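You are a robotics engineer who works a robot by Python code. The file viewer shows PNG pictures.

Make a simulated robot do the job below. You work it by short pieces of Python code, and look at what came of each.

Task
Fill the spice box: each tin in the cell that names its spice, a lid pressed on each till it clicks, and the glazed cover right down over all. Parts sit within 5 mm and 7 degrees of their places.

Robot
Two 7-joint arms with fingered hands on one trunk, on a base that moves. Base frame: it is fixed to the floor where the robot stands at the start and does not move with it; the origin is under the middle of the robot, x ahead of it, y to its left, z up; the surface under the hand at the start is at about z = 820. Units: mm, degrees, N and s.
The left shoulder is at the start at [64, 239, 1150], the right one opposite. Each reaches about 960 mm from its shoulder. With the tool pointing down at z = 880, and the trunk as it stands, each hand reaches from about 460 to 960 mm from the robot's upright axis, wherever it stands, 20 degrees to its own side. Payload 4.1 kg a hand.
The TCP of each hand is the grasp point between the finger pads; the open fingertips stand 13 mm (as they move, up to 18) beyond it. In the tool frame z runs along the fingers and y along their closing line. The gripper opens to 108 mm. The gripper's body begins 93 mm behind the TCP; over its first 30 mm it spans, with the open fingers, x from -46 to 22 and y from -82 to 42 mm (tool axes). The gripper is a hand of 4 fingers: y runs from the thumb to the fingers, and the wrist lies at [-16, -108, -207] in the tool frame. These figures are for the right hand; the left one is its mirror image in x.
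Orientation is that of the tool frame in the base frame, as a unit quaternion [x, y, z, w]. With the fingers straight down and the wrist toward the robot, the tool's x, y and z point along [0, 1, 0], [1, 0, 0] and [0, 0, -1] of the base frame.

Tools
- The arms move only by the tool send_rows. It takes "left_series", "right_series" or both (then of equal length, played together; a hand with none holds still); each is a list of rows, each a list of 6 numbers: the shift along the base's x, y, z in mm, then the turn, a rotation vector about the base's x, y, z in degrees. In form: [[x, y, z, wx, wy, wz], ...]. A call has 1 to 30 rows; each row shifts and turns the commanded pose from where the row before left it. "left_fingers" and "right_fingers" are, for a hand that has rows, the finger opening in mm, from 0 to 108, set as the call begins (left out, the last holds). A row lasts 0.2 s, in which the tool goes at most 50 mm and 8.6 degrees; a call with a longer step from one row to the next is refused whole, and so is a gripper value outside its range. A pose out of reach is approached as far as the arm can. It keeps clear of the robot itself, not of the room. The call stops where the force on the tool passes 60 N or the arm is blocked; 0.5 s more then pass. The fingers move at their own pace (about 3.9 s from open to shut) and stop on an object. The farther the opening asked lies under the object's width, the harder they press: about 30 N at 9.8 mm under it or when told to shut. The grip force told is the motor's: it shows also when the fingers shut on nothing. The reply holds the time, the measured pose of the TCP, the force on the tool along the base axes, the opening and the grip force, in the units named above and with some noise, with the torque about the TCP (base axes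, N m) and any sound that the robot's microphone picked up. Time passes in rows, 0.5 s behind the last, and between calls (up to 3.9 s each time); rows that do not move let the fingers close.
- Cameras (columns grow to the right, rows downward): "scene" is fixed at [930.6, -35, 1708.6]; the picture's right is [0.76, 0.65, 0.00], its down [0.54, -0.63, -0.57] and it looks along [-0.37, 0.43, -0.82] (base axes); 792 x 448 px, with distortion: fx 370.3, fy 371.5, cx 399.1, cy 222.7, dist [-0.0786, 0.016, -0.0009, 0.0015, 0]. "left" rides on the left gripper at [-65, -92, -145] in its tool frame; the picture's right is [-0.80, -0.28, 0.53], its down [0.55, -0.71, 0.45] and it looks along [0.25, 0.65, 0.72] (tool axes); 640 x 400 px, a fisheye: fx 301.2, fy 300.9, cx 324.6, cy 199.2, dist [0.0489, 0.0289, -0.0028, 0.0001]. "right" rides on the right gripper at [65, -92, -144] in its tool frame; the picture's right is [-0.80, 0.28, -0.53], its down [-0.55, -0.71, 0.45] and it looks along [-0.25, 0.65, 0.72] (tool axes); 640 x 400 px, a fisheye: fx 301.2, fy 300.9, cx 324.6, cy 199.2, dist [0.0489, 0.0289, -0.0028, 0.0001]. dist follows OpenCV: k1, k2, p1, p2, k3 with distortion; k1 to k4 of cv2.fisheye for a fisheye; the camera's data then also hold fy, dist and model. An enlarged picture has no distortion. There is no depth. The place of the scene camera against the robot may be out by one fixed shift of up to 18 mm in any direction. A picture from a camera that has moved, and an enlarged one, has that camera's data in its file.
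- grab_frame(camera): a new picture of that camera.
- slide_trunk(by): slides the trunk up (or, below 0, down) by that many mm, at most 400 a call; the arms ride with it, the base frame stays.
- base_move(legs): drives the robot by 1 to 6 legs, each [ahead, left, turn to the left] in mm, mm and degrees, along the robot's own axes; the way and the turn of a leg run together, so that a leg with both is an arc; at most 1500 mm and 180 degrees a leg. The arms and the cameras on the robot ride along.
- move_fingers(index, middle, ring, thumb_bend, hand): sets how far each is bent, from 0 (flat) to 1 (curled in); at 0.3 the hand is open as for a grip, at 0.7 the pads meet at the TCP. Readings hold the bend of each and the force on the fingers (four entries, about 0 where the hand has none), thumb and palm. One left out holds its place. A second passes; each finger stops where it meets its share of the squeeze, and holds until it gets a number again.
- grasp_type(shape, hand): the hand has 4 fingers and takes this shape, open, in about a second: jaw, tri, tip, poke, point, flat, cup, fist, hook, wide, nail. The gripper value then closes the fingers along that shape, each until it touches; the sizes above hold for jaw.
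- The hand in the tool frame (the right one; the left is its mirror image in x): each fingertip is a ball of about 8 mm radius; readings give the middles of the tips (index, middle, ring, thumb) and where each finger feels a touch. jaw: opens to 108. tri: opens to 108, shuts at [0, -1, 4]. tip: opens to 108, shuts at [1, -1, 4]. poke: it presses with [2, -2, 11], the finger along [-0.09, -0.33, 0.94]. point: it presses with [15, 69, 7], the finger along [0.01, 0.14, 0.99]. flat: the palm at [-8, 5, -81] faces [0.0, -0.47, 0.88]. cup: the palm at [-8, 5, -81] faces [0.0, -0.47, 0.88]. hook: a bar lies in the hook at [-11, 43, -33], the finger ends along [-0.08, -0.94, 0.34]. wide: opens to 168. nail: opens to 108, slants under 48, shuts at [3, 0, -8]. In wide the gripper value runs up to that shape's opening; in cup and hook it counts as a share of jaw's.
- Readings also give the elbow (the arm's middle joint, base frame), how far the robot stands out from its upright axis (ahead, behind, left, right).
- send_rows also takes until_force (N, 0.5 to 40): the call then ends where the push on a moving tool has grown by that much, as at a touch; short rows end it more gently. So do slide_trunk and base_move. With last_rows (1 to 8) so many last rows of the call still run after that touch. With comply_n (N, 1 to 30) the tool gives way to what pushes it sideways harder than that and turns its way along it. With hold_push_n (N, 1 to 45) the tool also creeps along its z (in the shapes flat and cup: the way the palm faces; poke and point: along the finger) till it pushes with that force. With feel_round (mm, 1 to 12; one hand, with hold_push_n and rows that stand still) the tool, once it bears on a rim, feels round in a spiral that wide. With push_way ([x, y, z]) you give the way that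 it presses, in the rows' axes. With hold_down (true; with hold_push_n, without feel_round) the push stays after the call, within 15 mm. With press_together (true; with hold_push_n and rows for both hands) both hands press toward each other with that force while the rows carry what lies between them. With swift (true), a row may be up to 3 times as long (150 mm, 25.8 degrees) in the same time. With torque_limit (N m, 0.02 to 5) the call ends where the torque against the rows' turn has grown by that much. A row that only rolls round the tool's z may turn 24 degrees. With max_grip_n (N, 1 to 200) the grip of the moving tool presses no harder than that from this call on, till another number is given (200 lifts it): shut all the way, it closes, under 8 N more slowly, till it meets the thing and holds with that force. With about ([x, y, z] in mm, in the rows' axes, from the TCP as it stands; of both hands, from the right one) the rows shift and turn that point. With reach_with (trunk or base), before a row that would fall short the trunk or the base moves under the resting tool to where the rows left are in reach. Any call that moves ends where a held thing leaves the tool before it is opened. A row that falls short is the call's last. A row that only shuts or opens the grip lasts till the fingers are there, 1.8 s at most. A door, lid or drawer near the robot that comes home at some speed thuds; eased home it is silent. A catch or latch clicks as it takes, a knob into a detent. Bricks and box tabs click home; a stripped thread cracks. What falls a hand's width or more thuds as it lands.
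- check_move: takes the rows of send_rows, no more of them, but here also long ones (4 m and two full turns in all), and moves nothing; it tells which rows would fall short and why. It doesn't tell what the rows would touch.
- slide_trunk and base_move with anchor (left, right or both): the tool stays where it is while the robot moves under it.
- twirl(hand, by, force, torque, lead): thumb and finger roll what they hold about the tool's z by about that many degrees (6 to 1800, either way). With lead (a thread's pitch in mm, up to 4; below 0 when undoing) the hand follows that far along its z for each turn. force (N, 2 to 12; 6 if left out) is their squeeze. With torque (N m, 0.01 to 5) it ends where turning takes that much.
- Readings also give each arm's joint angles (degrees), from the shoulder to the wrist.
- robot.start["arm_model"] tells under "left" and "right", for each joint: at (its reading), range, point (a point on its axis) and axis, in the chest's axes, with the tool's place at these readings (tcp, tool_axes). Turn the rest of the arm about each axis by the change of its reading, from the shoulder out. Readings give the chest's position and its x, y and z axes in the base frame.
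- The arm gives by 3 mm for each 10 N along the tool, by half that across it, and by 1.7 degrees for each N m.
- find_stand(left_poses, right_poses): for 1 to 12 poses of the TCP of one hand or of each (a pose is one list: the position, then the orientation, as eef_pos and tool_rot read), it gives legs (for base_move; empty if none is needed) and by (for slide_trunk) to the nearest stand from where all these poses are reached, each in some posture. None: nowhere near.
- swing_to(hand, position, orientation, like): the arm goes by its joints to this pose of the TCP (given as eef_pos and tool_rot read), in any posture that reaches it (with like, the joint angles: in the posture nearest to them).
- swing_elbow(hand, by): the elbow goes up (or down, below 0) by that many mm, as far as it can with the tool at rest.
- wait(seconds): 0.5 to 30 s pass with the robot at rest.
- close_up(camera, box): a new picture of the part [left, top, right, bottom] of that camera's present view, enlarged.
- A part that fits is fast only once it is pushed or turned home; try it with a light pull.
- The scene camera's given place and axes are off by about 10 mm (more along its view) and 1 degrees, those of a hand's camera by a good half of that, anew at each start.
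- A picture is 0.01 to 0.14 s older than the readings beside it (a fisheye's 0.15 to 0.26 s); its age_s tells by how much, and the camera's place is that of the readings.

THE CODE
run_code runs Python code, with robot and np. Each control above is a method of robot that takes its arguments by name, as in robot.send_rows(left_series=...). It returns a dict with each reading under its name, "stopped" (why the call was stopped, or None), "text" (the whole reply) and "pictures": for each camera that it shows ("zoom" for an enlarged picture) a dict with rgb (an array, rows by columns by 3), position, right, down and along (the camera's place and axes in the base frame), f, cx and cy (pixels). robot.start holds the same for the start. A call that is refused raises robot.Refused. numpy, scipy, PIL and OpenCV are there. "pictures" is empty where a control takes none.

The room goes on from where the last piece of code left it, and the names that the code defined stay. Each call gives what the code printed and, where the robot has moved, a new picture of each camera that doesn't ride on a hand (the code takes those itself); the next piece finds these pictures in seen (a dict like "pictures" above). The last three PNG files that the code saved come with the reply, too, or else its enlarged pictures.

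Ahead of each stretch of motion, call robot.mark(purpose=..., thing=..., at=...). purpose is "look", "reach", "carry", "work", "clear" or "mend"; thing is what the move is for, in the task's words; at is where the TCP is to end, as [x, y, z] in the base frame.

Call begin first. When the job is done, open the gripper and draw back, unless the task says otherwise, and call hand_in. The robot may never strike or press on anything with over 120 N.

Request:
begin()

```text
The code runs in /workdir/runs/start0.
time: 0.0
left_eef_pos: [384.3, 554.1, 1118.5]
left_tool_rot: [0.707, 0.707, -0.001, 0.0]
left_force: [0.3, -0.2, 1.2]
left_ft_torque: [0.0, 0.02, 0.0]
left_gripper_width: 107.7
left_finger_force: 0.2
left_shape: jaw
left_bend: [0.3, 0.3, 0.3, 0.3]
left_finger forces: [0.1, 0.0, 0.0, 0.0, 0.0, 0.1]
left_fingertips: [[-8.8, 61.7, 4.0], [9.9, 61.8, 4.3], [28.6, 62.2, 1.0], [7.4, -60.8, 2.4]]
left_joint angles: [-17.3, 76.8, 59.2, 129.2, 90.2, -97.1, 24.8]
left_elbow: [28.5, 615.8, 1091.3]
right_eef_pos: [552.4, 108.5, 1135.7]
right_tool_rot: [0.707, 0.707, -0.001, 0.001]
right_force: [-0.8, 0.3, -0.1]
right_ft_torque: [0.03, 0.0, 0.0]
right_gripper_width: 107.6
right_finger_force: 0.1
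right_shape: jaw
right_bend: [0.3, 0.3, 0.3, 0.3]
right_finger forces: [0.1, 0.1, 0.1, 0.0, 0.0, 0.1]
right_fingertips: [[8.6, 59.9, 3.9], [-9.6, 62.2, 3.9], [-28.1, 62.0, -0.1], [-7.2, -60.3, 2.1]]
right_joint angles: [106.7, 28.3, -63.0, 90.4, -108.1, 98.2, -98.3]
right_elbow: [453.3, -239.4, 1307.0]
trunk travel left (down, up): [-656.0, 284.0]
robot x, y, heading: [0.2, -2.0, -0.1]
stands out: [633.0, 289.0, 689.0, 315.0]
chest position: [3.1, 2.0, 1148.1]
chest axes: [[1.0, 0.0, -0.003], [0.0, 1.0, -0.0024], [0.003, 0.0024, 1.0]]
at 0 s; pictures: scene
```

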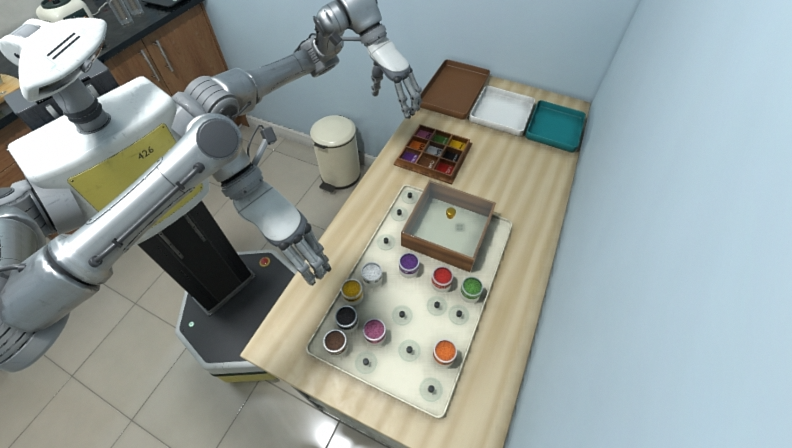

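```python
print(robot.start.keys())
print(robot.start['arm_model'])
from PIL import Image
import os
def save(p,name):
    Image.fromarray(np.asarray(p['rgb']).astype(np.uint8)).save(name)
P0=robot.start['pictures']['scene']
print({k:v for k,v in P0.items() if k!='rgb'})
z1=robot.close_up(camera='scene',box=[385,115,485,190])['pictures']['zoom']
z2=robot.close_up(camera='scene',box=[300,240,500,420])['pictures']['zoom']
z3=robot.close_up(camera='scene',box=[370,170,520,280])['pictures']['zoom']
for z in (z1,z2,z3): print({k:v for k,v in z.items() if k!='rgb'}, z['rgb'].shape)
save(z1,'z1.png');save(z2,'z2.png');save(z3,'z3.png')
```

```text
dict_keys(['stopped', 'text', 'time', 'left_eef_pos', 'left_tool_rot', 'left_force', 'left_ft_torque', 'left_gripper_width', 'left_finger_force', 'left_shape', 'left_bend', 'left_finger forces', 'left_fingertips', 'left_joint angles', 'left_elbow', 'right_eef_pos', 'right_tool_rot', 'right_force', 'right_ft_torque', 'right_gripper_width', 'right_finger_force', 'right_shape', 'right_bend', 'right_finger forces', 'right_fingertips', 'right_joint angles', 'right_elbow', 'trunk travel left (down, up)', 'robot x, y, heading', 'stands out', 'chest position', 'chest axes', 'pictures', 'arm_model'])
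{'left': {'at': [-17.27, 76.82, 59.23, 129.19, 90.22, -97.1, 24.77], 'range': [[-66.0, 170.0], [-23.0, 147.0], [-147.0, 147.0], [2.0, 144.0], [-164.0, 164.0], [-115.0, 115.0], [-172.0, 172.0]], 'point': [[66.6, 162.9, 0.9], [60.1, 236.2, 2.0], [43.0, 347.3, -21.5], [25.2, 614.4, -55.3], [103.5, 598.8, 20.7], [269.3, 564.0, 181.7], [302.7, 564.2, 138.0]], 'axis': [[0.0009, -0.9546, -0.2978], [0.9558, 0.0884, -0.2805], [0.1494, -0.9674, 0.2043], [0.6916, -0.0454, -0.7209], [-0.6421, 0.4184, -0.6424], [-0.3334, -0.907, -0.2575], [-0.6057, -0.0032, 0.7957]], 'slides': [False, False, False, False, False, False, False], 'tcp': [378.6, 548.7, -24.8], 'tool_axes': [[0.0, 1.0, 0.0041], [1.0, -0.0001, 0.0049], [0.0049, 0.0041, -1.0]]}, 'right': {'at': [106.65, 28.28, -63.01, 90.36, -108.05, 98.21, -98.34], 'range': [[-66.0, 170.0], [-23.0, 147.0], [-147.0, 147.0], [2.0, 144.0], [-164.0, 164.0], [-115.0, 115.0], [-172.0, 172.0]], 'point': [[66.6, -168.5, 0.1], [87.4, -233.9, 26.7], [195.2, -245.5, 64.4], [448.0, -241.9, 158.8], [480.6, -141.5, 190.8], [435.5, 87.7, 197.7], [468.8, 87.9, 153.9]], 'axis': [[-0.0009, -0.9561, 0.2932], [0.2893, -0.2809, -0.9151], [0.9392, -0.1015, 0.3281], [-0.3418, -0.1829, 0.9218], [0.0278, 0.9785, 0.2044], [-0.7872, 0.1474, -0.5988], [0.6058, 0.0031, -0.7956]], 'slides': [False, False, False, False, False, False, False], 'tcp': [544.8, 104.7, -8.7], 'tool_axes': [[0.0, 1.0, 0.0039], [1.0, -0.0001, 0.0049], [0.005, 0.0039, -1.0]]}}
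{'position': array([ 930.6,  -35. , 1708.6]), 'right': array([0.7601, 0.6498, 0.    ]), 'down': array([ 0.5358, -0.6266, -0.5659]), 'along': array([-0.3678,  0.4301, -0.8245]), 'f': 370.3, 'cx': 399.1, 'cy': 222.7, 'fy': 371.5, 'dist': array([-0.0786,  0.016 , -0.0009,  0.0015,  0.    ]), 'model': 'radial', 'age_s': 0.019}
{'position': array([ 930.6,  -35. , 1708.6]), 'right': array([0.7601, 0.6498, 0.    ]), 'down': array([ 0.5358, -0.6266, -0.5659]), 'along': array([-0.3678,  0.4301, -0.8245]), 'f': 2187.7, 'cx': 181.9, 'cy': 639.6, 'age_s': 0.019} (447, 792, 3)
{'position': array([ 930.6,  -35. , 1708.6]), 'right': array([0.7601, 0.6498, 0.    ]), 'down': array([ 0.5358, -0.6266, -0.5659]), 'along': array([-0.3678,  0.4301, -0.8245]), 'f': 892.5, 'cx': 394.4, 'cy': -41.5, 'age_s': 0.019} (447, 792, 3)
{'position': array([ 930.6,  -35. , 1708.6]), 'right': array([0.7601, 0.6498, 0.    ]), 'down': array([ 0.5358, -0.6266, -0.5659]), 'along': array([-0.3678,  0.4301, -0.8245]), 'f': 1496.5, 'cx': 208.4, 'cy': 213.9, 'age_s': 0.019} (447, 792, 3)
at 0 s; pictures: z1.png, z2.png, z3.png
```

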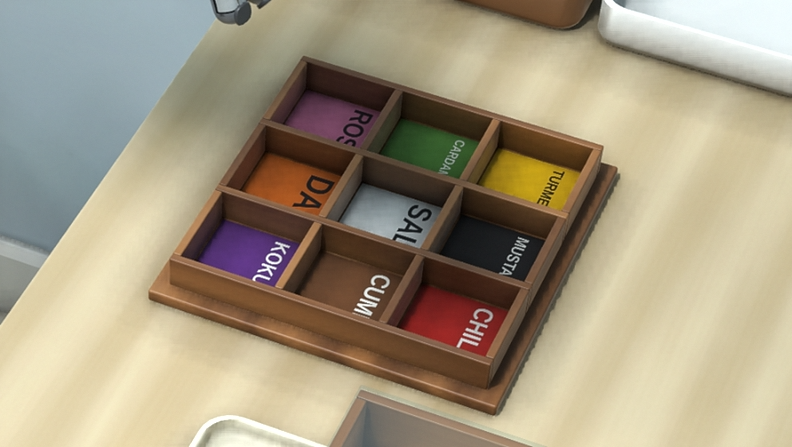

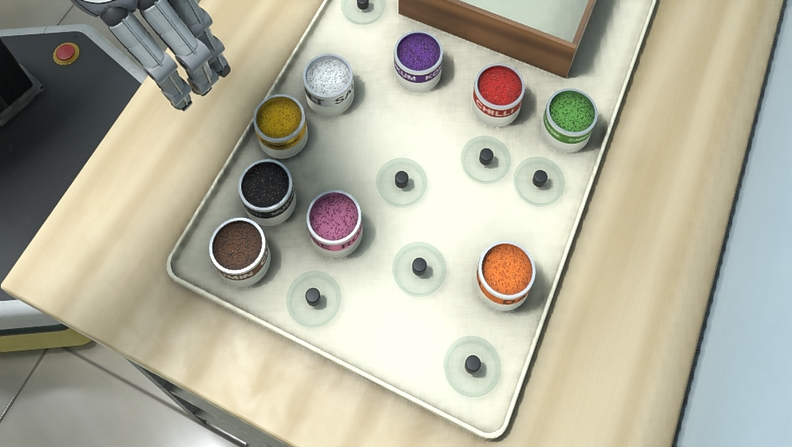

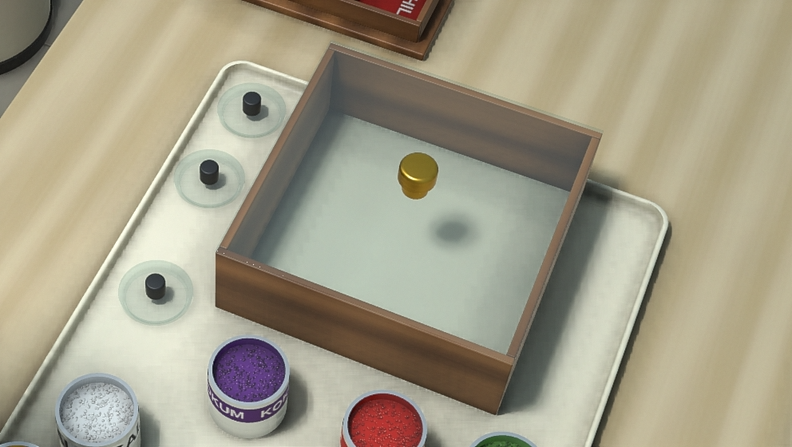

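```python
def zoom(box,name=None,cam='scene'):
    z=robot.close_up(camera=cam,box=box)['pictures']['zoom']
    if name: save(z,name)
    return z
za=zoom([315,255,415,312],'za.png')
zb=zoom([310,300,410,357],'zb.png')
zc=zoom([390,248,490,305],'zc.png')
```

```text
at 0 s; pictures: za.png, zb.png, zc.png
```

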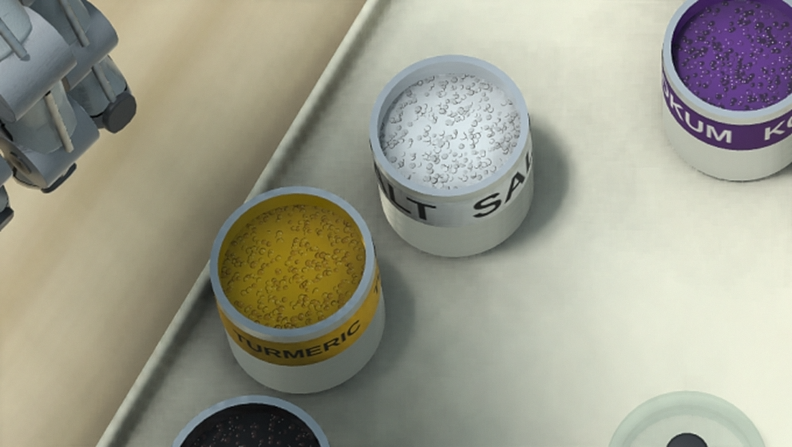

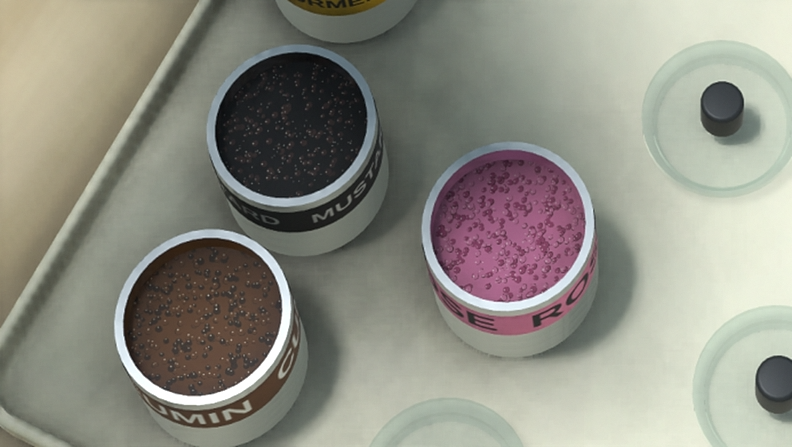

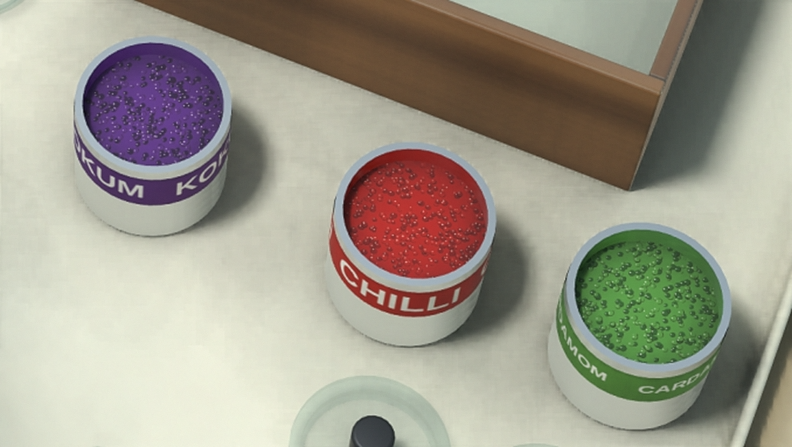

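```python
L0=robot.grab_frame(camera='left')['pictures']['left']
R0=robot.grab_frame(camera='right')['pictures']['right']
save(L0,'L0.png');save(R0,'R0.png')
zd=zoom([390,325,490,400],'zd.png')
print({k:v for k,v in L0.items() if k!='rgb'})
print({k:v for k,v in R0.items() if k!='rgb'})
```

```text
{'position': array([ 292.9,  489.9, 1263.8]), 'right': array([-0.2837, -0.7978, -0.532 ]), 'down': array([-0.7059,  0.5492, -0.4472]), 'along': array([ 0.649 ,  0.2487, -0.719 ]), 'f': 301.2, 'cx': 324.6, 'cy': 199.2, 'fy': 300.9, 'dist': array([ 0.0489,  0.0289, -0.0028,  0.0001]), 'model': 'fisheye', 'age_s': 0.177}
{'position': array([ 461.3,  176. , 1281.8]), 'right': array([ 0.2842, -0.7971,  0.5327]), 'down': array([-0.7055, -0.5501, -0.4468]), 'along': array([ 0.6492, -0.2489, -0.7187]), 'f': 301.2, 'cx': 324.6, 'cy': 199.2, 'fy': 300.9, 'dist': array([ 0.0489,  0.0289, -0.0028,  0.0001]), 'model': 'fisheye', 'age_s': 0.218}
at 0 s; pictures: L0.png, R0.png, zd.png
```

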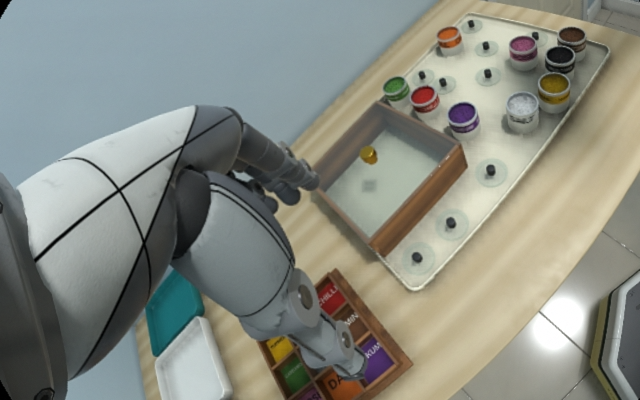

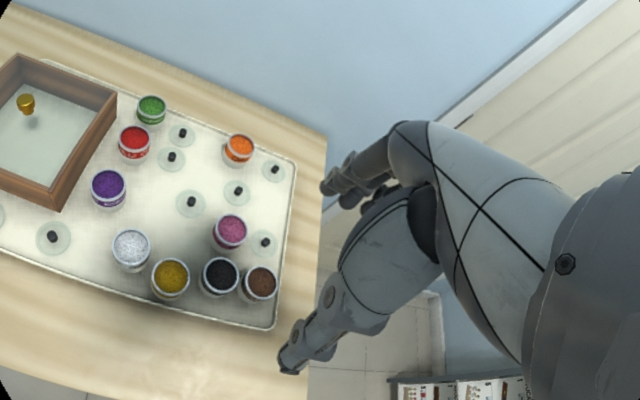

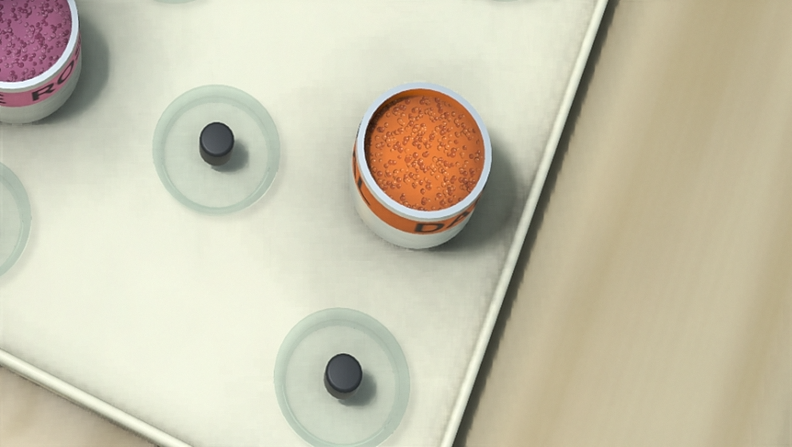

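```python
import cv2, pickle
from scipy.spatial.transform import Rotation as Rot
from scipy.optimize import least_squares
np.set_printoptions(precision=2,suppress=True,linewidth=160)
def camR(p): return np.array([p['right'],p['down'],p['along']],float).T  # cam->base
def ray_cam(p,uv):
    uv=np.atleast_2d(np.array(uv,float))
    fx=p['f'];fy=p.get('fy',fx)
    K=np.array([[fx,0,p['cx']],[0,fy,p['cy']],[0,0,1]])
    m=p.get('model')
    if m=='fisheye':
        n=cv2.fisheye.undistortPoints(uv.reshape(-1,1,2),K,np.array(p['dist'],float)).reshape(-1,2)
    elif m=='radial':
        n=cv2.undistortPoints(uv.reshape(-1,1,2),K,np.array(p['dist'],float)).reshape(-1,2)
    else:
        n=np.c_[(uv[:,0]-p['cx'])/fx,(uv[:,1]-p['cy'])/fy]
    d=np.c_[n,np.ones(len(n))]
    return d/np.linalg.norm(d,axis=1)[:,None]
def ray(p,uv): return ray_cam(p,uv)@camR(p).T
def onz(p,uv,z):
    d=ray(p,uv);o=np.array(p['position'],float)
    return o+d*((z-o[2])/d[:,2])[:,None]
def proj_cam(p,Xc):
    Xc=np.atleast_2d(Xc).astype(float)
    fx=p['f'];fy=p.get('fy',fx)
    K=np.array([[fx,0,p['cx']],[0,fy,p['cy']],[0,0,1]])
    m=p.get('model')
    if m=='fisheye':
        return cv2.fisheye.projectPoints(Xc.reshape(-1,1,3),np.zeros(3),np.zeros(3),K,np.array(p['dist'],float))[0].reshape(-1,2)
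    if m=='radial':
        return cv2.projectPoints(Xc,np.zeros(3),np.zeros(3),K,np.array(p['dist'],float))[0].reshape(-1,2)
    return np.c_[fx*Xc[:,0]/Xc[:,2]+p['cx'],fy*Xc[:,1]/Xc[:,2]+p['cy']]
def proj(p,X):
    return proj_cam(p,(np.atleast_2d(X)-np.array(p['position'],float))@camR(p))
def tri(obs):
    A=np.zeros((3,3));b=np.zeros(3);L=[]
    for p,uv in obs:
        d=ray(p,uv)[0];o=np.array(p['position'],float);M=np.eye(3)-np.outer(d,d);A+=M;b+=M@o;L.append((M,o))
    X=np.linalg.solve(A,b)
    return X,[np.linalg.norm(M@(X-o)) for M,o in L]
tins_px={'salt':((372,271),(522,106),(131,246)),'turmeric':((351,288),(555,85),(171,276)),'mustard':((346,316),(561,55),(220,275)),'cumin':((335,341),(572,36),(261,283)),'rose':((374,328),(524,46),(231,229)),'dal':((445,351),(449,34),(240,146)),'kokum':((409,262),(463,114),(108,184)),'chilli':((442,275),(424,95),(134,139)),'cardamom':((472,286),(396,86),(151,106))}
for k,(s,l,r) in tins_px.items():
    print(k,tri([(P0,s),(L0,l),(R0,r)]), tri([(L0,l),(R0,r)])[0])
ra=zoom([90,200,300,320],'ra.png','right')
la=zoom([240,260,440,400],'la.png','left')
lb=zoom([390,140,560,290],'lb.png','left')
for z in (ra,la,lb): print({k:v for k,v in z.items() if k!='rgb'}, z['rgb'].shape)
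```

```text
salt (array([584.44, 255.64, 849.01]), [np.float64(7.346498243818589), np.float64(6.414304388813898), np.float64(10.204643253603049)]) [572.82 259.28 868.62]
turmeric (array([578.12, 185.12, 852.18]), [np.float64(7.234437204627818), np.float64(7.034102532105291), np.float64(10.100257979426473)]) [566.27 192.07 873.29]
mustard (array([619.73, 124.47, 853.42]), [np.float64(8.326987672515013), np.float64(9.460890711494917), np.float64(12.656964588083849)]) [601.77 137.   881.48]
cumin (array([643.38,  63.97, 850.21]), [np.float64(7.010306427974009), np.float64(9.078539553186216), np.float64(11.676483806090122)]) [624.66  79.63 877.89]
rose (array([692.93, 146.3 , 851.99]), [np.float64(5.916421030567194), np.float64(7.61306713000248), np.float64(9.85294933619165)]) [674.88 155.26 874.45]
dal (array([853.73, 214.01, 850.96]), [np.float64(6.009873689661195), np.float64(9.525480303530472), np.float64(12.904163059260902)]) [824.77 221.23 875.79]
kokum (array([641.15, 339.73, 850.19]), [np.float64(7.804816507706857), np.float64(6.269219591800972), np.float64(11.515800943080524)]) [626.59 340.86 870.63]
chilli (array([731.72, 364.07, 853.05]), [np.float64(6.8359006409288146), np.float64(7.592430383599788), np.float64(11.768497457879892)]) [713.97 364.05 872.51]
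cardamom (array([808.4 , 390.36, 851.02]), [np.float64(6.877783252074534), np.float64(7.194835821588001), np.float64(11.476442282365696)]) [787.31 389.57 870.79]
{'position': array([ 461.3,  176. , 1281.8]), 'right': array([ 0.28, -0.8 ,  0.53]), 'down': array([-0.71, -0.55, -0.45]), 'along': array([ 0.65, -0.25, -0.72]), 'f': 708.8, 'cx': 697.8, 'cy': 139.0, 'age_s': 0.218} (640, 640, 3)
{'position': array([ 292.9,  489.9, 1263.8]), 'right': array([-0.28, -0.8 , -0.53]), 'down': array([-0.71,  0.55, -0.45]), 'along': array([ 0.65,  0.25, -0.72]), 'f': 814.4, 'cx': 267.2, 'cy': -88.0, 'age_s': 0.177} (640, 640, 3)
{'position': array([ 292.9,  489.9, 1263.8]), 'right': array([-0.28, -0.8 , -0.53]), 'down': array([-0.71,  0.55, -0.45]), 'along': array([ 0.65,  0.25, -0.72]), 'f': 857.3, 'cx': -189.0, 'cy': 262.4, 'age_s': 0.177} (640, 640, 3)
at 0 s; pictures: ra.png, la.png, lb.png
```

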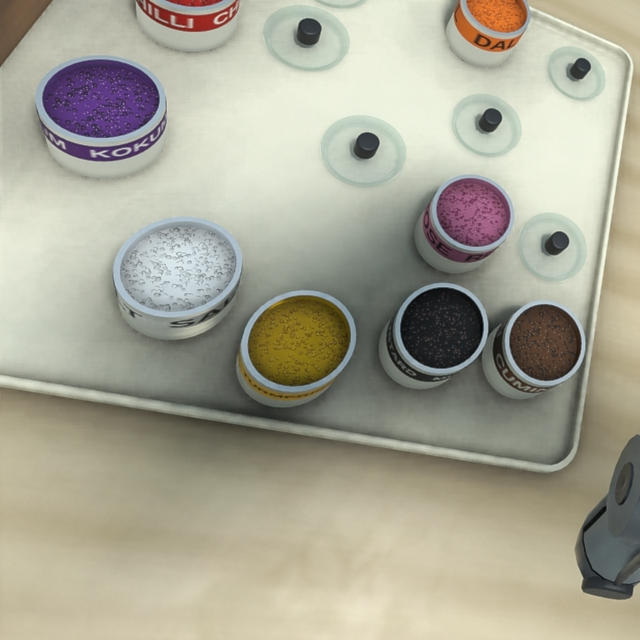

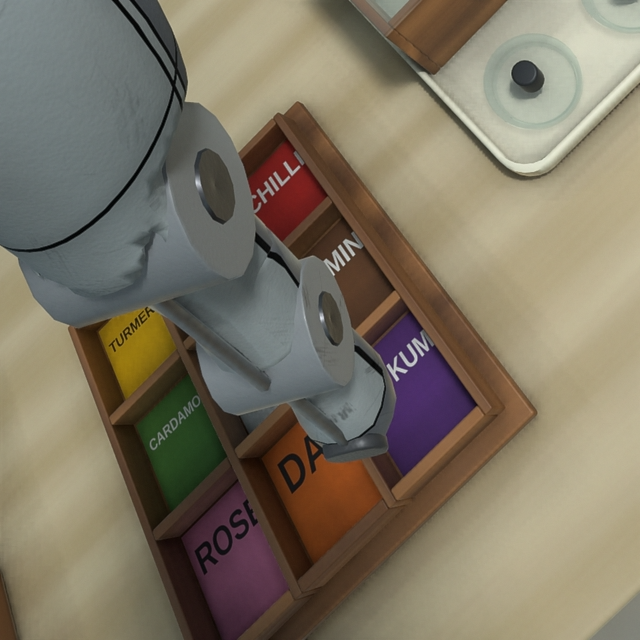

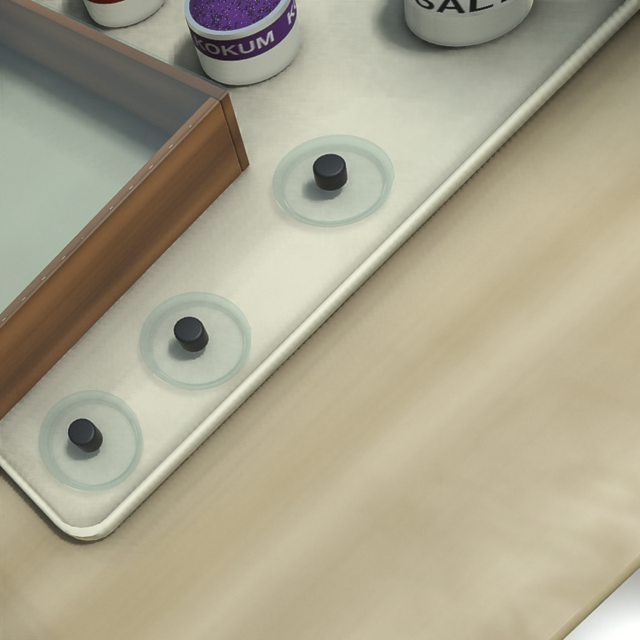

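```python
print('table corners',onz(P0,[(241,356),(330,228),(420,110),(590,103),(503,447),(412,447),(490,77)],820))
print('base',onz(P0,[(177,330),(215,375),(275,375),(290,270)],250))
print('box',onz(z1,[(169,257),(305,56),(603,147),(490,363)],855))
print('boxbase',onz(z1,[(149,291),(620,166),(497,408)],828))
print('cover',onz(z3,[(216,250),(331,43),(602,134),(513,362)],895), onz(z3,[(216,305),(499,414)],823))
lids_px={'l1':(409,195),'l2':(399,212),'l3':(386,240),'l4':(402,314),'l5':(437,304),'l6':(459,314),'l7':(409,349),'l8':(366,362),'l9':(431,389)}
lid0={k:onz(P0,v,822)[0] for k,v in lids_px.items()}
for k,v in lid0.items(): print(k,v,proj(L0,v+[-8,0,10]),proj(R0,v+[-8,0,10]))
import time
t=time.time()
zz=zoom([360,259,384,283],'t1.png')
print({k:v for k,v in zz.items() if k!='rgb'}, zz['rgb'].shape,time.time()-t)
zz=zoom([500,86,544,130],'t2.png','left')
print({k:v for k,v in zz.items() if k!='rgb'}, zz['rgb'].shape,time.time()-t)
zz=zoom([345,30,445,125],'t3.png')
```

```text
table corners [[ 497.26 -109.08  820.  ]
 [ 394.35  284.54  820.  ]
 [ 264.79  862.5   820.  ]
 [ 731.27 1331.93  820.  ]
 [1072.01  135.75  820.  ]
 [ 924.87   12.67  820.  ]
 [ 349.55 1212.36  820.  ]]
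base [[ -67.79 -273.97  250.  ]
 [ 202.02 -269.33  250.  ]
 [ 375.96 -112.53  250.  ]
 [  77.1   218.9   250.  ]]
box [[382.36 595.44 855.  ]
 [337.53 768.26 855.  ]
 [511.64 817.61 855.  ]
 [558.19 646.15 855.  ]]
boxbase [[373.44 588.79 828.  ]
 [514.66 837.93 828.  ]
 [567.76 644.55 828.  ]]
cover [[589.87 371.03 895.  ]
 [537.95 559.12 895.  ]
 [729.33 614.89 895.  ]
 [782.7  427.33 895.  ]] [[589.   372.52 823.  ]
 [784.45 429.85 823.  ]]
l1 [491.5  525.09 822.  ] [[421.23 250.15]] [[-44.9  194.34]]
l2 [509.97 456.43 822.  ] [[453.13 216.88]] [[ -5.25 212.35]]
l3 [545.33 358.77 822.  ] [[491.25 166.87]] [[ 60.81 233.1 ]]
l4 [719.6  222.73 822.  ] [[489.04  72.88]] [[200.19 198.4 ]]
l5 [770.02 300.47 822.  ] [[444.64  82.02]] [[179.28 153.56]]
l6 [828.11 314.98 822.  ] [[424.64  74.05]] [[191.16 130.18]]
l7 [788.38 167.2  822.  ] [[487.62  45.97]] [[245.93 188.51]]
l8 [731.66  78.52 822.  ] [[536.03  35.88]] [[274.45 239.06]]
l9 [883.56 130.02 822.  ] [[473.03  23.79]] [[282.46 166.6 ]]
{'position': array([ 930.6,  -35. , 1708.6]), 'right': array([0.76, 0.65, 0.  ]), 'down': array([ 0.54, -0.63, -0.57]), 'along': array([-0.37,  0.43, -0.82]), 'f': 5250.6, 'cx': 781.7, 'cy': -461.2, 'age_s': 0.019} (447, 792, 3) 0.770423173904419
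{'position': array([ 292.9,  489.9, 1263.8]), 'right': array([-0.28, -0.8 , -0.53]), 'down': array([-0.71,  0.55, -0.45]), 'along': array([ 0.65,  0.25, -0.72]), 'f': 2387.5, 'cx': -1525.5, 'cy': 1178.5, 'age_s': 0.177} (640, 640, 3) 1.5830938816070557
at 0 s; pictures: t1.png, t2.png, t3.png
```

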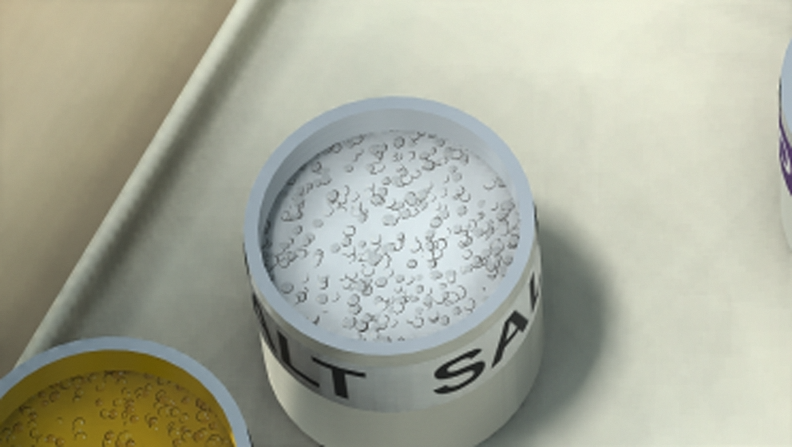

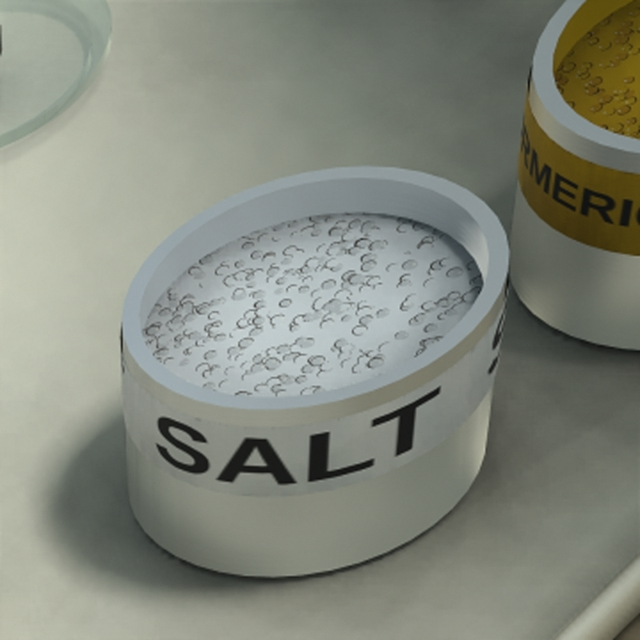

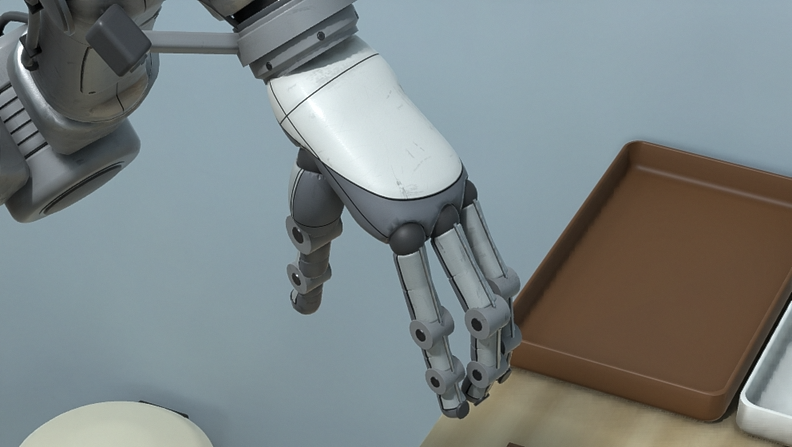

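```python
from scipy import ndimage as ndi
from scipy.optimize import minimize
def zoom_at(p,cam,X,half_mm,name=None):
    X=np.array(X,float)
    pts=np.array([X+half_mm*np.array([np.cos(a),np.sin(a),0]) for a in np.linspace(0,2*np.pi,12,endpoint=False)])
    uv=proj(p,pts);H,W=p['rgb'].shape[:2]
    box=[max(0,uv[:,0].min()),max(0,uv[:,1].min()),min(W,uv[:,0].max()),min(H,uv[:,1].max())]
    box=[int(round(b)) for b in box]
    if box[2]-box[0]<8 or box[3]-box[1]<8: return None
    return zoom(box,name,cam)
def rectify(p,C,half,res=0.15,ang=0):
    n=int(2*half/res);g=(np.arange(n)-(n-1)/2)*res
    a,b=np.meshgrid(g,-g);c,s=np.cos(np.radians(ang)),np.sin(np.radians(ang))
    X=np.c_[C[0]+c*a.ravel()-s*b.ravel(),C[1]+s*a.ravel()+c*b.ravel(),np.full(n*n,C[2])]
    uv=proj(p,X).astype(np.float32)
    return cv2.remap(np.asarray(p['rgb']).astype(np.uint8),uv[:,0].reshape(n,n),uv[:,1].reshape(n,n),cv2.INTER_LINEAR,borderMode=cv2.BORDER_REPLICATE)
def fit_rim(p,C,r_rng=(23,28),ratio=0.895,search=12,res=0.15):
    half=r_rng[1]+search+3
    im=rectify(p,C,half,res).astype(np.float32);n=im.shape[0]
    def grads(s):
        return np.stack([ndi.gaussian_filter(im[...,k],s,order=(0,1)) for k in range(3)],-1)*s,np.stack([ndi.gaussian_filter(im[...,k],s,order=(1,0)) for k in range(3)],-1)*s
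    th=np.linspace(0,2*np.pi,180,endpoint=False);ct,st=np.cos(th),np.sin(th)
    def sc(G,cx,cy,r):
        u=((n-1)/2+(cx+r*ct)/res).astype(np.float32);v=((n-1)/2-(cy+r*st)/res).astype(np.float32)
        gx=np.stack([ndi.map_coordinates(G[0][...,k],[v,u],order=1) for k in range(3)],-1);gy=np.stack([ndi.map_coordinates(G[1][...,k],[v,u],order=1) for k in range(3)],-1)
        g=np.linalg.norm(gx*ct[:,None]-gy*st[:,None],axis=1)
        return np.mean(np.sqrt(g))
    G=grads(3.0)
    # coarse
    best=(-1,)
    cs=np.arange(-search,search+.01,0.6);CX,CY=np.meshgrid(cs,cs)
    for r in np.arange(r_rng[0],r_rng[1]+.01,0.5):
        tot=0
        for rr in (r,r*ratio):
            u=np.round((n-1)/2+(CX.ravel()[:,None]+rr*ct[None,::3])/res).astype(int);v=np.round((n-1)/2-(CY.ravel()[:,None]+rr*st[None,::3])/res).astype(int)
            g=np.linalg.norm(G[0][v,u]*ct[None,::3,None]-G[1][v,u]*st[None,::3,None],axis=2)
            tot=tot+np.sqrt(g).mean(1)
        i=tot.argmax()
        if tot[i]>best[0]: best=(tot[i],CX.ravel()[i],CY.ravel()[i],r)
    x=np.array([best[1],best[2],best[3],best[3]*ratio])
    for s in (3.0,1.3):
        G=grads(s)
        o=minimize(lambda x:-(sc(G,x[0],x[1],x[2])+sc(G,x[0],x[1],x[3])),x,method='Nelder-Mead',options=dict(initial_simplex=np.vstack([x,x+0.25*np.eye(4)]),xatol=0.005,fatol=1e-5));x=o.x
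    Cn=np.array([C[0]+x[0],C[1]+x[1],C[2]])
    vis=im.astype(np.uint8).copy()
    for r in x[2:]:
        for a in th[::4]: cv2.circle(vis,(int(round((n-1)/2+(x[0]+r*np.cos(a))/res)),int(round((n-1)/2-(x[1]+r*np.sin(a))/res))),2,(255,0,0),-1)
    return Cn,x[2],x[3],-o.fun,vis
def knob_px(p,X,thr=None,maxd_mm=22):
    im=np.asarray(p['rgb']).astype(np.float32);g=ndi.gaussian_filter(im.max(2),1.0)
    uv=proj(p,X)[0];s=np.linalg.norm(proj(p,np.array(X)+np.array(p['right']))[0]-uv)
    yy,xx=np.mgrid[:g.shape[0],:g.shape[1]];m=np.hypot(xx-uv[0],yy-uv[1])<maxd_mm*s*1.3
    if thr is None: thr=0.42*np.median(g[m])
    b=ndi.binary_fill_holes(ndi.binary_opening(g<thr,iterations=2))
    lab,n=ndi.label(b);best=None
    for i in range(1,n+1):
        mm=lab==i;a=mm.sum()/s**2
        if a<50 or a>600: continue
        hull=cv2.convexHull(np.c_[xx[mm],yy[mm]].astype(np.int32));M=cv2.moments(hull);c=np.array([M['m10'],M['m01']])/M['m00']
        d=np.linalg.norm(c-uv)/s
        if d<maxd_mm*1.3 and (best is None or d<best[0]): best=(d,c,hull,a)
    if best is None: return None,None
    vis=im.astype(np.uint8).copy();cv2.polylines(vis,[best[2]],True,(255,0,0),1)
    c=best[1];h=int(22*s);vis=cv2.getRectSubPix(vis,(2*h,2*h),tuple(c))
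    return c,vis
def montage(ims,name,size=200,cols=6):
    ims=[cv2.resize(i,(size,size),interpolation=cv2.INTER_AREA) for i in ims]
    while len(ims)%cols: ims.append(np.zeros((size,size,3),np.uint8))
    Image.fromarray(np.vstack([np.hstack(ims[i:i+cols]) for i in range(0,len(ims),cols)])).save(name)
OBS=[] # (feature, cam, pic-without-rgb, uv)
def slim(p): return {k:v for k,v in p.items() if k!='rgb'}
ZS={}
vis=[];RIM={}
for ci,(cam,p) in enumerate((('scene',P0),('left',L0),('right',R0))):
    for k,px in tins_px.items():
        C=onz(p,px[ci],862)[0]
        z=zoom_at(p,cam,C,42);ZS[(cam,k)]=z
        Cn,ro,ri,s,v=fit_rim(z,C,search=5);vis.append(v);RIM[(cam,k)]=(Cn,ro,ri)
        print(cam,k,Cn,round(ro,2),round(ri,2),round(s,2))
        OBS.append((k,cam,slim(z),proj(z,Cn)[0]))
montage(vis,'m1.png',150,9)
```

```text
scene salt [596.26 247.58 862.  ] 25.96 23.42 6.99
scene turmeric [591.03 179.72 862.  ] 26.04 23.44 9.54
scene mustard [631.07 120.16 862.  ] 26.08 23.5 13.04
scene cumin [653.07  61.41 862.  ] 26.15 23.53 17.32
scene rose [703.69 140.7  862.  ] 26.12 23.54 13.22
scene dal [859.54 208.84 862.  ] 26.15 23.56 13.17
scene kokum [651.17 331.55 862.  ] 25.96 23.39 10.74
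scene chilli [741.61 355.94 862.  ] 26.02 23.42 10.81
scene cardamom [815.74 380.78 862.  ] 26.04 23.46 10.94
left salt [583.71 251.73 862.  ] 26.88 24.24 6.99
left turmeric [578.99 181.88 862.  ] 26.9 24.21 10.68
left mustard [621.16 120.87 862.  ] 26.87 24.2 11.55
left cumin [644.68  60.55 862.  ] 26.83 24.17 9.96
left rose [692.67 143.76 862.  ] 28.26 23.22 5.03
left dal [858.05 211.63 862.  ] 27.04 24.35 8.31
left kokum [640.09 338.5  862.  ] 26.97 24.3 11.11
left chilli [734.28 363.79 862.  ] 27.03 24.35 9.7
left cardamom [807.52 390.09 862.  ] 28.16 25.36 4.46
right salt [573.14 259.31 862.  ] 25.91 23.37 8.02
right turmeric [568.13 191.45 862.  ] 26.01 23.43 13.04
right mustard [608.37 131.93 862.  ] 26.02 23.43 14.69
right cumin [630.49  73.08 862.  ] 26.05 23.46 13.56
right rose [680.74 151.86 862.  ] 26.01 23.43 10.85
right dal [833.97 218.48 862.  ] 27.47 24.65 5.73
right kokum [627.78 342.59 862.  ] 25.92 23.36 11.06
right chilli [717.97 366.1  862.  ] 25.93 23.35 10.38
right cardamom [791.74 390.18 862.  ] 25.92 23.34 9.35
at 0 s; pictures: m1.png
```

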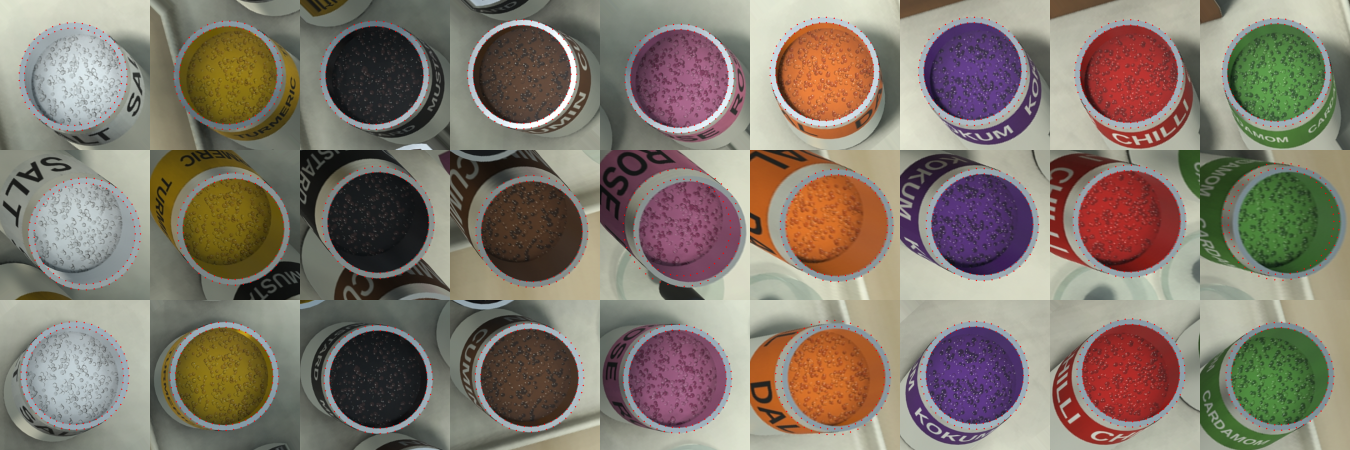

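```python
OBS=[];vis=[]
for ci,(cam,p) in enumerate((('scene',P0),('left',L0),('right',R0))):
    for k,px in tins_px.items():
        z=ZS[(cam,k)]
        if (cam,k) in (('left','rose'),('left','cardamom'),('right','dal')):
            Cn,ro,ri,s,v=fit_rim(z,RIM[(cam,k)][0],r_rng=(25.5,27.5),ratio=0.9,search=9);vis.append(v);RIM[(cam,k)]=(Cn,ro,ri);print(cam,k,Cn,ro,ri,s)
        Cn,ro,ri=RIM[(cam,k)]
        OBS.append(dict(f=k,cam=cam,p=slim(z),uv=proj(z,Cn)[0],rr=(ro+ri)/2/(z['position'][2]-Cn[2]),shot=cam+'0'))
    off={'scene':[0,0,0],'left':[-14,4,0],'right':[-23,11,0]}[cam]
    for k,X in lid0.items():
        X=X+off+np.array([0,0,6.])
        uv=proj(p,X)[0]
        if not(10<uv[0]<p['rgb'].shape[1]-10): continue
        z=zoom_at(p,cam,X,38);ZS[(cam,k)]=z
        c,v=knob_px(z,X)
        if c is None: print('miss',cam,k);continue
        vis.append(v);print(cam,k,onz(z,c,832))
        OBS.append(dict(f=k,cam=cam,p=slim(z),uv=c,shot=cam+'0'))
montage(vis,'m1.png',150,9)
```

```text
scene l1 [[499.3  519.35 832.  ]]
scene l2 [[516.29 450.44 832.  ]]
scene l3 [[551.29 352.57 832.  ]]
scene l4 [[722.49 219.58 832.  ]]
scene l5 [[773.21 295.11 832.  ]]
scene l6 [[828.98 311.99 832.  ]]
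scene l7 [[791.77 164.49 832.  ]]
scene l8 [[733.14  77.58 832.  ]]
scene l9 [[884.04 128.97 832.  ]]
left rose [696.39 141.74 862.  ] 26.937825778294133 24.258577779461188 9.540278867903854
left cardamom [811.61 389.6  862.  ] 27.110323281464087 24.404949023539167 8.029914822002006
left l1 [[476.41 536.03 832.  ]]
left l2 [[494.97 464.34 832.  ]]
left l3 [[532.53 363.07 832.  ]]
left l4 [[711.34 226.11 832.  ]]
left l5 [[763.3  303.73 832.  ]]
left l6 [[821.11 321.05 832.  ]]
left l7 [[783.35 169.47 832.  ]]
left l8 [[724.32  79.34 832.  ]]
left l9 [[879.05 132.86 832.  ]]
right dal [835.7  218.62 862.  ] 25.99764514814875 23.409131694301564 8.688583261051658
right l3 [[525.98 365.23 832.  ]]
right l4 [[697.18 231.05 832.  ]]
right l5 [[747.35 305.76 832.  ]]
right l6 [[802.73 322.03 832.  ]]
right l7 [[766.1  175.63 832.  ]]
right l8 [[708.26  89.68 832.  ]]
right l9 [[857.75 139.59 832.  ]]
at 0 s; pictures: m1.png
```

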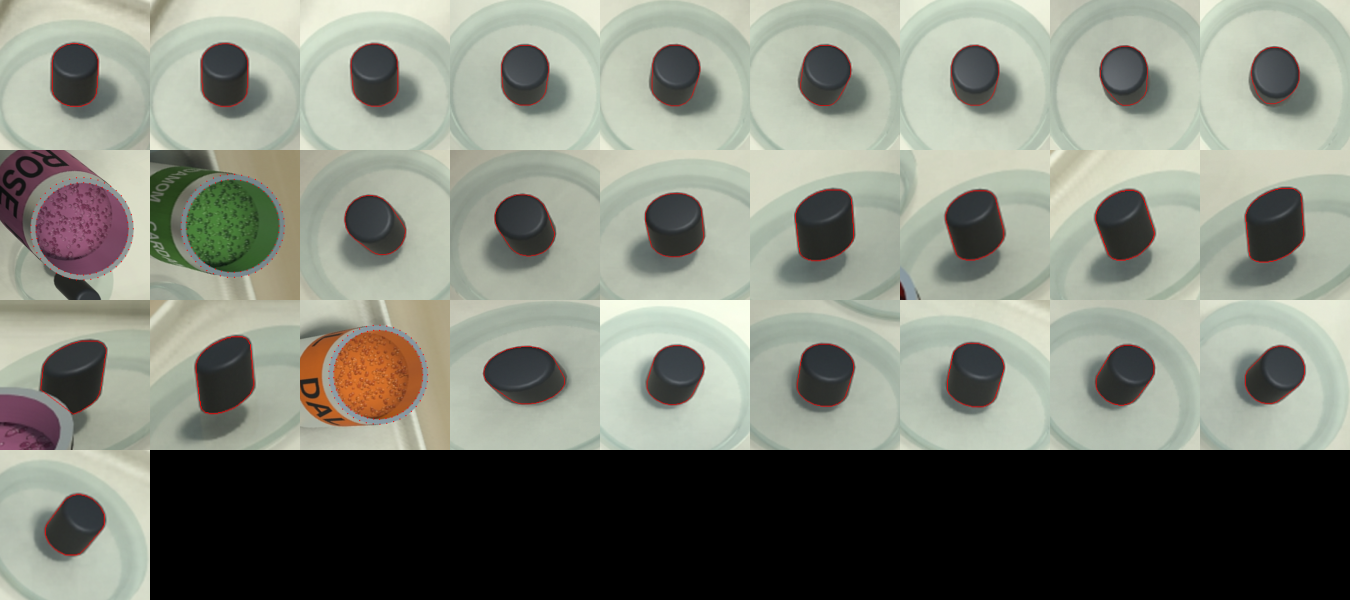

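```python
OBS=[o for o in OBS if not (o['f']=='l8' and o['cam']=='left')]
CAL={c:np.zeros(7) for c in ('scene','left','right')}
def corr(p,cam,cal=None,sh=None):
    c=CAL[cam] if cal is None else cal
    R=camR(p);U,_,Vt=np.linalg.svd(R);R=U@Vt
    q=dict(p);pos=np.array(p['position'],float)+R@c[:3];R2=R@Rot.from_rotvec(np.radians(c[3:6])).as_matrix()
    if sh is not None:
        pos=pos+sh[:3];R2=Rot.from_rotvec(np.radians(sh[3:])).as_matrix()@R2
    q['position']=pos;q['right'],q['down'],q['along']=R2.T
    q['f']=p['f']*(1+c[6]/100)
    if 'fy' in p: q['fy']=p['fy']*(1+c[6]/100)
    return q
FEAT={};GROUP={};ZG={'rim':862.,'knob':832.};RMEAN=[24.7]
for k in tins_px: FEAT[k]=RIM[('left',k)][0].copy();GROUP[k]='rim'
for k in lid0: FEAT[k]=lid0[k]+[-10,5,10];GROUP[k]='knob'
EXTRA=[]
def BA(verbose=True,fsig=0.15):
    cams=list(CAL);shots=sorted({o['shot'] for o in OBS if o['cam']!='scene'});fs=sorted({o['f'] for o in OBS if 'X' not in o});gs=sorted({GROUP[f] for f in fs})
    x0=np.r_[np.concatenate([CAL[c] for c in cams]),np.zeros(6*len(shots)),np.concatenate([FEAT[f][:2] for f in fs]),[ZG[g] for g in gs],RMEAN]
    def unpack(x):
        i=0;cal={}
        for c in cams: cal[c]=x[i:i+7];i+=7
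        sh={}
        for s in shots: sh[s]=x[i:i+6];i+=6
        xy=x[i:i+2*len(fs)].reshape(-1,2);i+=2*len(fs)
        zg=dict(zip(gs,x[i:i+len(gs)]))
        return cal,sh,{f:np.r_[xy[j],zg[GROUP[f]]] for j,f in enumerate(fs)},zg,x[-1]
    def res(x,det=False):
        cal,sh,F,zg,rm=unpack(x);r=[];D=[];cache={}
        for o in OBS:
            key=(o['shot'],tuple(o['p']['position']),tuple(o['p']['along']))
            if key not in cache:
                q=corr(o['p'],o['cam'],cal[o['cam']],sh.get(o['shot']));cache[key]=(q['position'],camR(q))
            pos,R=cache[key];X=o['X'] if 'X' in o else F[o['f']]
            Xc=(X-pos)@R;f=o['p']['f']*(1+cal[o['cam']][6]/100)
            d=np.array([(o['uv'][0]-o['p']['cx'])/f,(o['uv'][1]-o['p']['cy'])/f,1]);d/=np.linalg.norm(d)
            e=Xc-d*(Xc@d);r+=list(e/o.get('s',0.2));D.append((o['f'],o['shot'],np.linalg.norm(e)))
            if 'rr' in o:
                # rr was measured with pose o['p'] (or o['pm']); redo through angular size
                pm=o.get('pm',o['p']);C=onz(pm,o['uv'],X[2])[0];rad=o['rr']*(pm['position'][2]-X[2])
                if 'ring' not in o: o['ring']=proj(pm,C+rad*np.array([[1,0,0],[0,1,0],[-1,0,0],[0,-1,0.]]))
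                dd=np.c_[(o['ring'][:,0]-o['p']['cx'])/f,(o['ring'][:,1]-o['p']['cy'])/f,np.ones(4)]@R.T
                P=pos+dd*((X[2]-pos[2])/dd[:,2])[:,None]
                r.append(((np.linalg.norm(P[0]-P[2])+np.linalg.norm(P[1]-P[3]))/4-rm)/0.06)
        for c in cams:
            sg=np.array([12,12,15,1,1,1,fsig]) if c=='scene' else np.array([4,4,5,.5,.5,.5,fsig])
            r+=list(cal[c]/sg)
        for s in shots: r+=list(sh[s]/np.array([.5,.5,.5,.08,.08,.08]))
        for fn in EXTRA: r+=list(np.atleast_1d(fn(cal,sh,F,zg,rm)))
        return D if det else np.array(r)
    o=least_squares(res,x0,loss='soft_l1',f_scale=2.5,x_scale='jac')
    cal,sh,F,zg,rm=unpack(o.x);CAL.update(cal);FEAT.update(F);ZG.update(zg);RMEAN[0]=rm
    sd=np.sqrt(np.diag(np.linalg.pinv(o.jac.T@o.jac)));scal,_,sF,szg,_=unpack(sd)
    if verbose:
        for c in cams: print(c,cal[c],'sd',scal[c])
        print(zg,szg,rm);D=res(o.x,True);print('rms',np.sqrt(np.mean([d[2]**2 for d in D])),[(a,b,round(c,2)) for a,b,c in sorted(D,key=lambda d:-d[2])[:6]])
        for s in shots: print(s,sh[s])
        for f in fs: print(f,F[f],sF[f])
    return sh
sh=BA()
b1=zoom([388,150,432,176],'b1.png');b2=zoom([430,160,474,186],'b2.png');b3=zoom([440,130,484,156],'b3.png')
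```

```text
scene [-7.6  -5.14 12.01  1.13 -0.19 -0.1   0.03] sd [5.23 5.16 9.65 0.07 0.21 0.27 0.15]
left [ 0.37  2.47  6.5  -0.11  0.49  0.14  0.04] sd [3.16 3.73 3.88 0.19 0.17 0.24 0.14]
right [ 4.55 -1.2  -3.47  0.3  -0.37 -0.09  0.01] sd [3.69 2.98 3.86 0.19 0.18 0.24 0.13]
{'knob': np.float64(836.6500369394711), 'rim': np.float64(868.659428020716)} {'knob': np.float64(6.853242819043079), 'rim': np.float64(6.4894192857611115)} 24.653737430259774
rms 0.054864469434084434 [('l9', 'scene0', np.float64(0.18)), ('l9', 'left0', np.float64(0.13)), ('dal', 'scene0', np.float64(0.09)), ('l9', 'right0', np.float64(0.09)), ('l7', 'scene0', np.float64(0.08)), ('mustard', 'scene0', np.float64(0.08))]
left0 [ 0.01  0.03 -0.06 -0.01  0.01 -0.01]
right0 [ 0.01 -0.03  0.07  0.01 -0.    0.01]
cardamom [790.26 392.47 868.66] [6.24 3.72 6.49]
chilli [716.59 367.84 868.66] [5.44 3.45 6.49]
cumin [630.59  74.65 868.66] [4.73 4.69 6.49]
dal [834.62 221.11 868.66] [6.73 4.06 6.49]
kokum [626.53 343.67 868.66] [4.55 3.22 6.49]
l1 [470.92 534.96 836.65] [3.73 4.   6.85]
l2 [488.75 465.22 836.65] [3.69 3.48 6.85]
l3 [524.92 366.57 836.65] [3.78 3.09 6.85]
l4 [697.47 233.   836.65] [5.24 3.63 6.85]
l5 [747.54 308.4  836.65] [5.75 3.53 6.85]
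l6 [803.04 325.14 836.65] [6.36 3.68 6.85]
l7 [766.8  177.97 836.65] [5.99 4.11 6.85]
l8 [709.11  91.52 836.65] [5.46 4.66 6.85]
l9 [858.65 142.56 836.65] [7.04 4.61 6.85]
mustard [608.19 133.03 868.66] [4.46 4.13 6.49]
rose [680.31 153.43 868.66] [5.11 4.09 6.49]
salt [572.35 259.9  868.66] [4.09 3.27 6.49]
turmeric [567.73 192.17 868.66] [4.08 3.63 6.49]
at 0 s; pictures: b1.png, b2.png, b3.png
```

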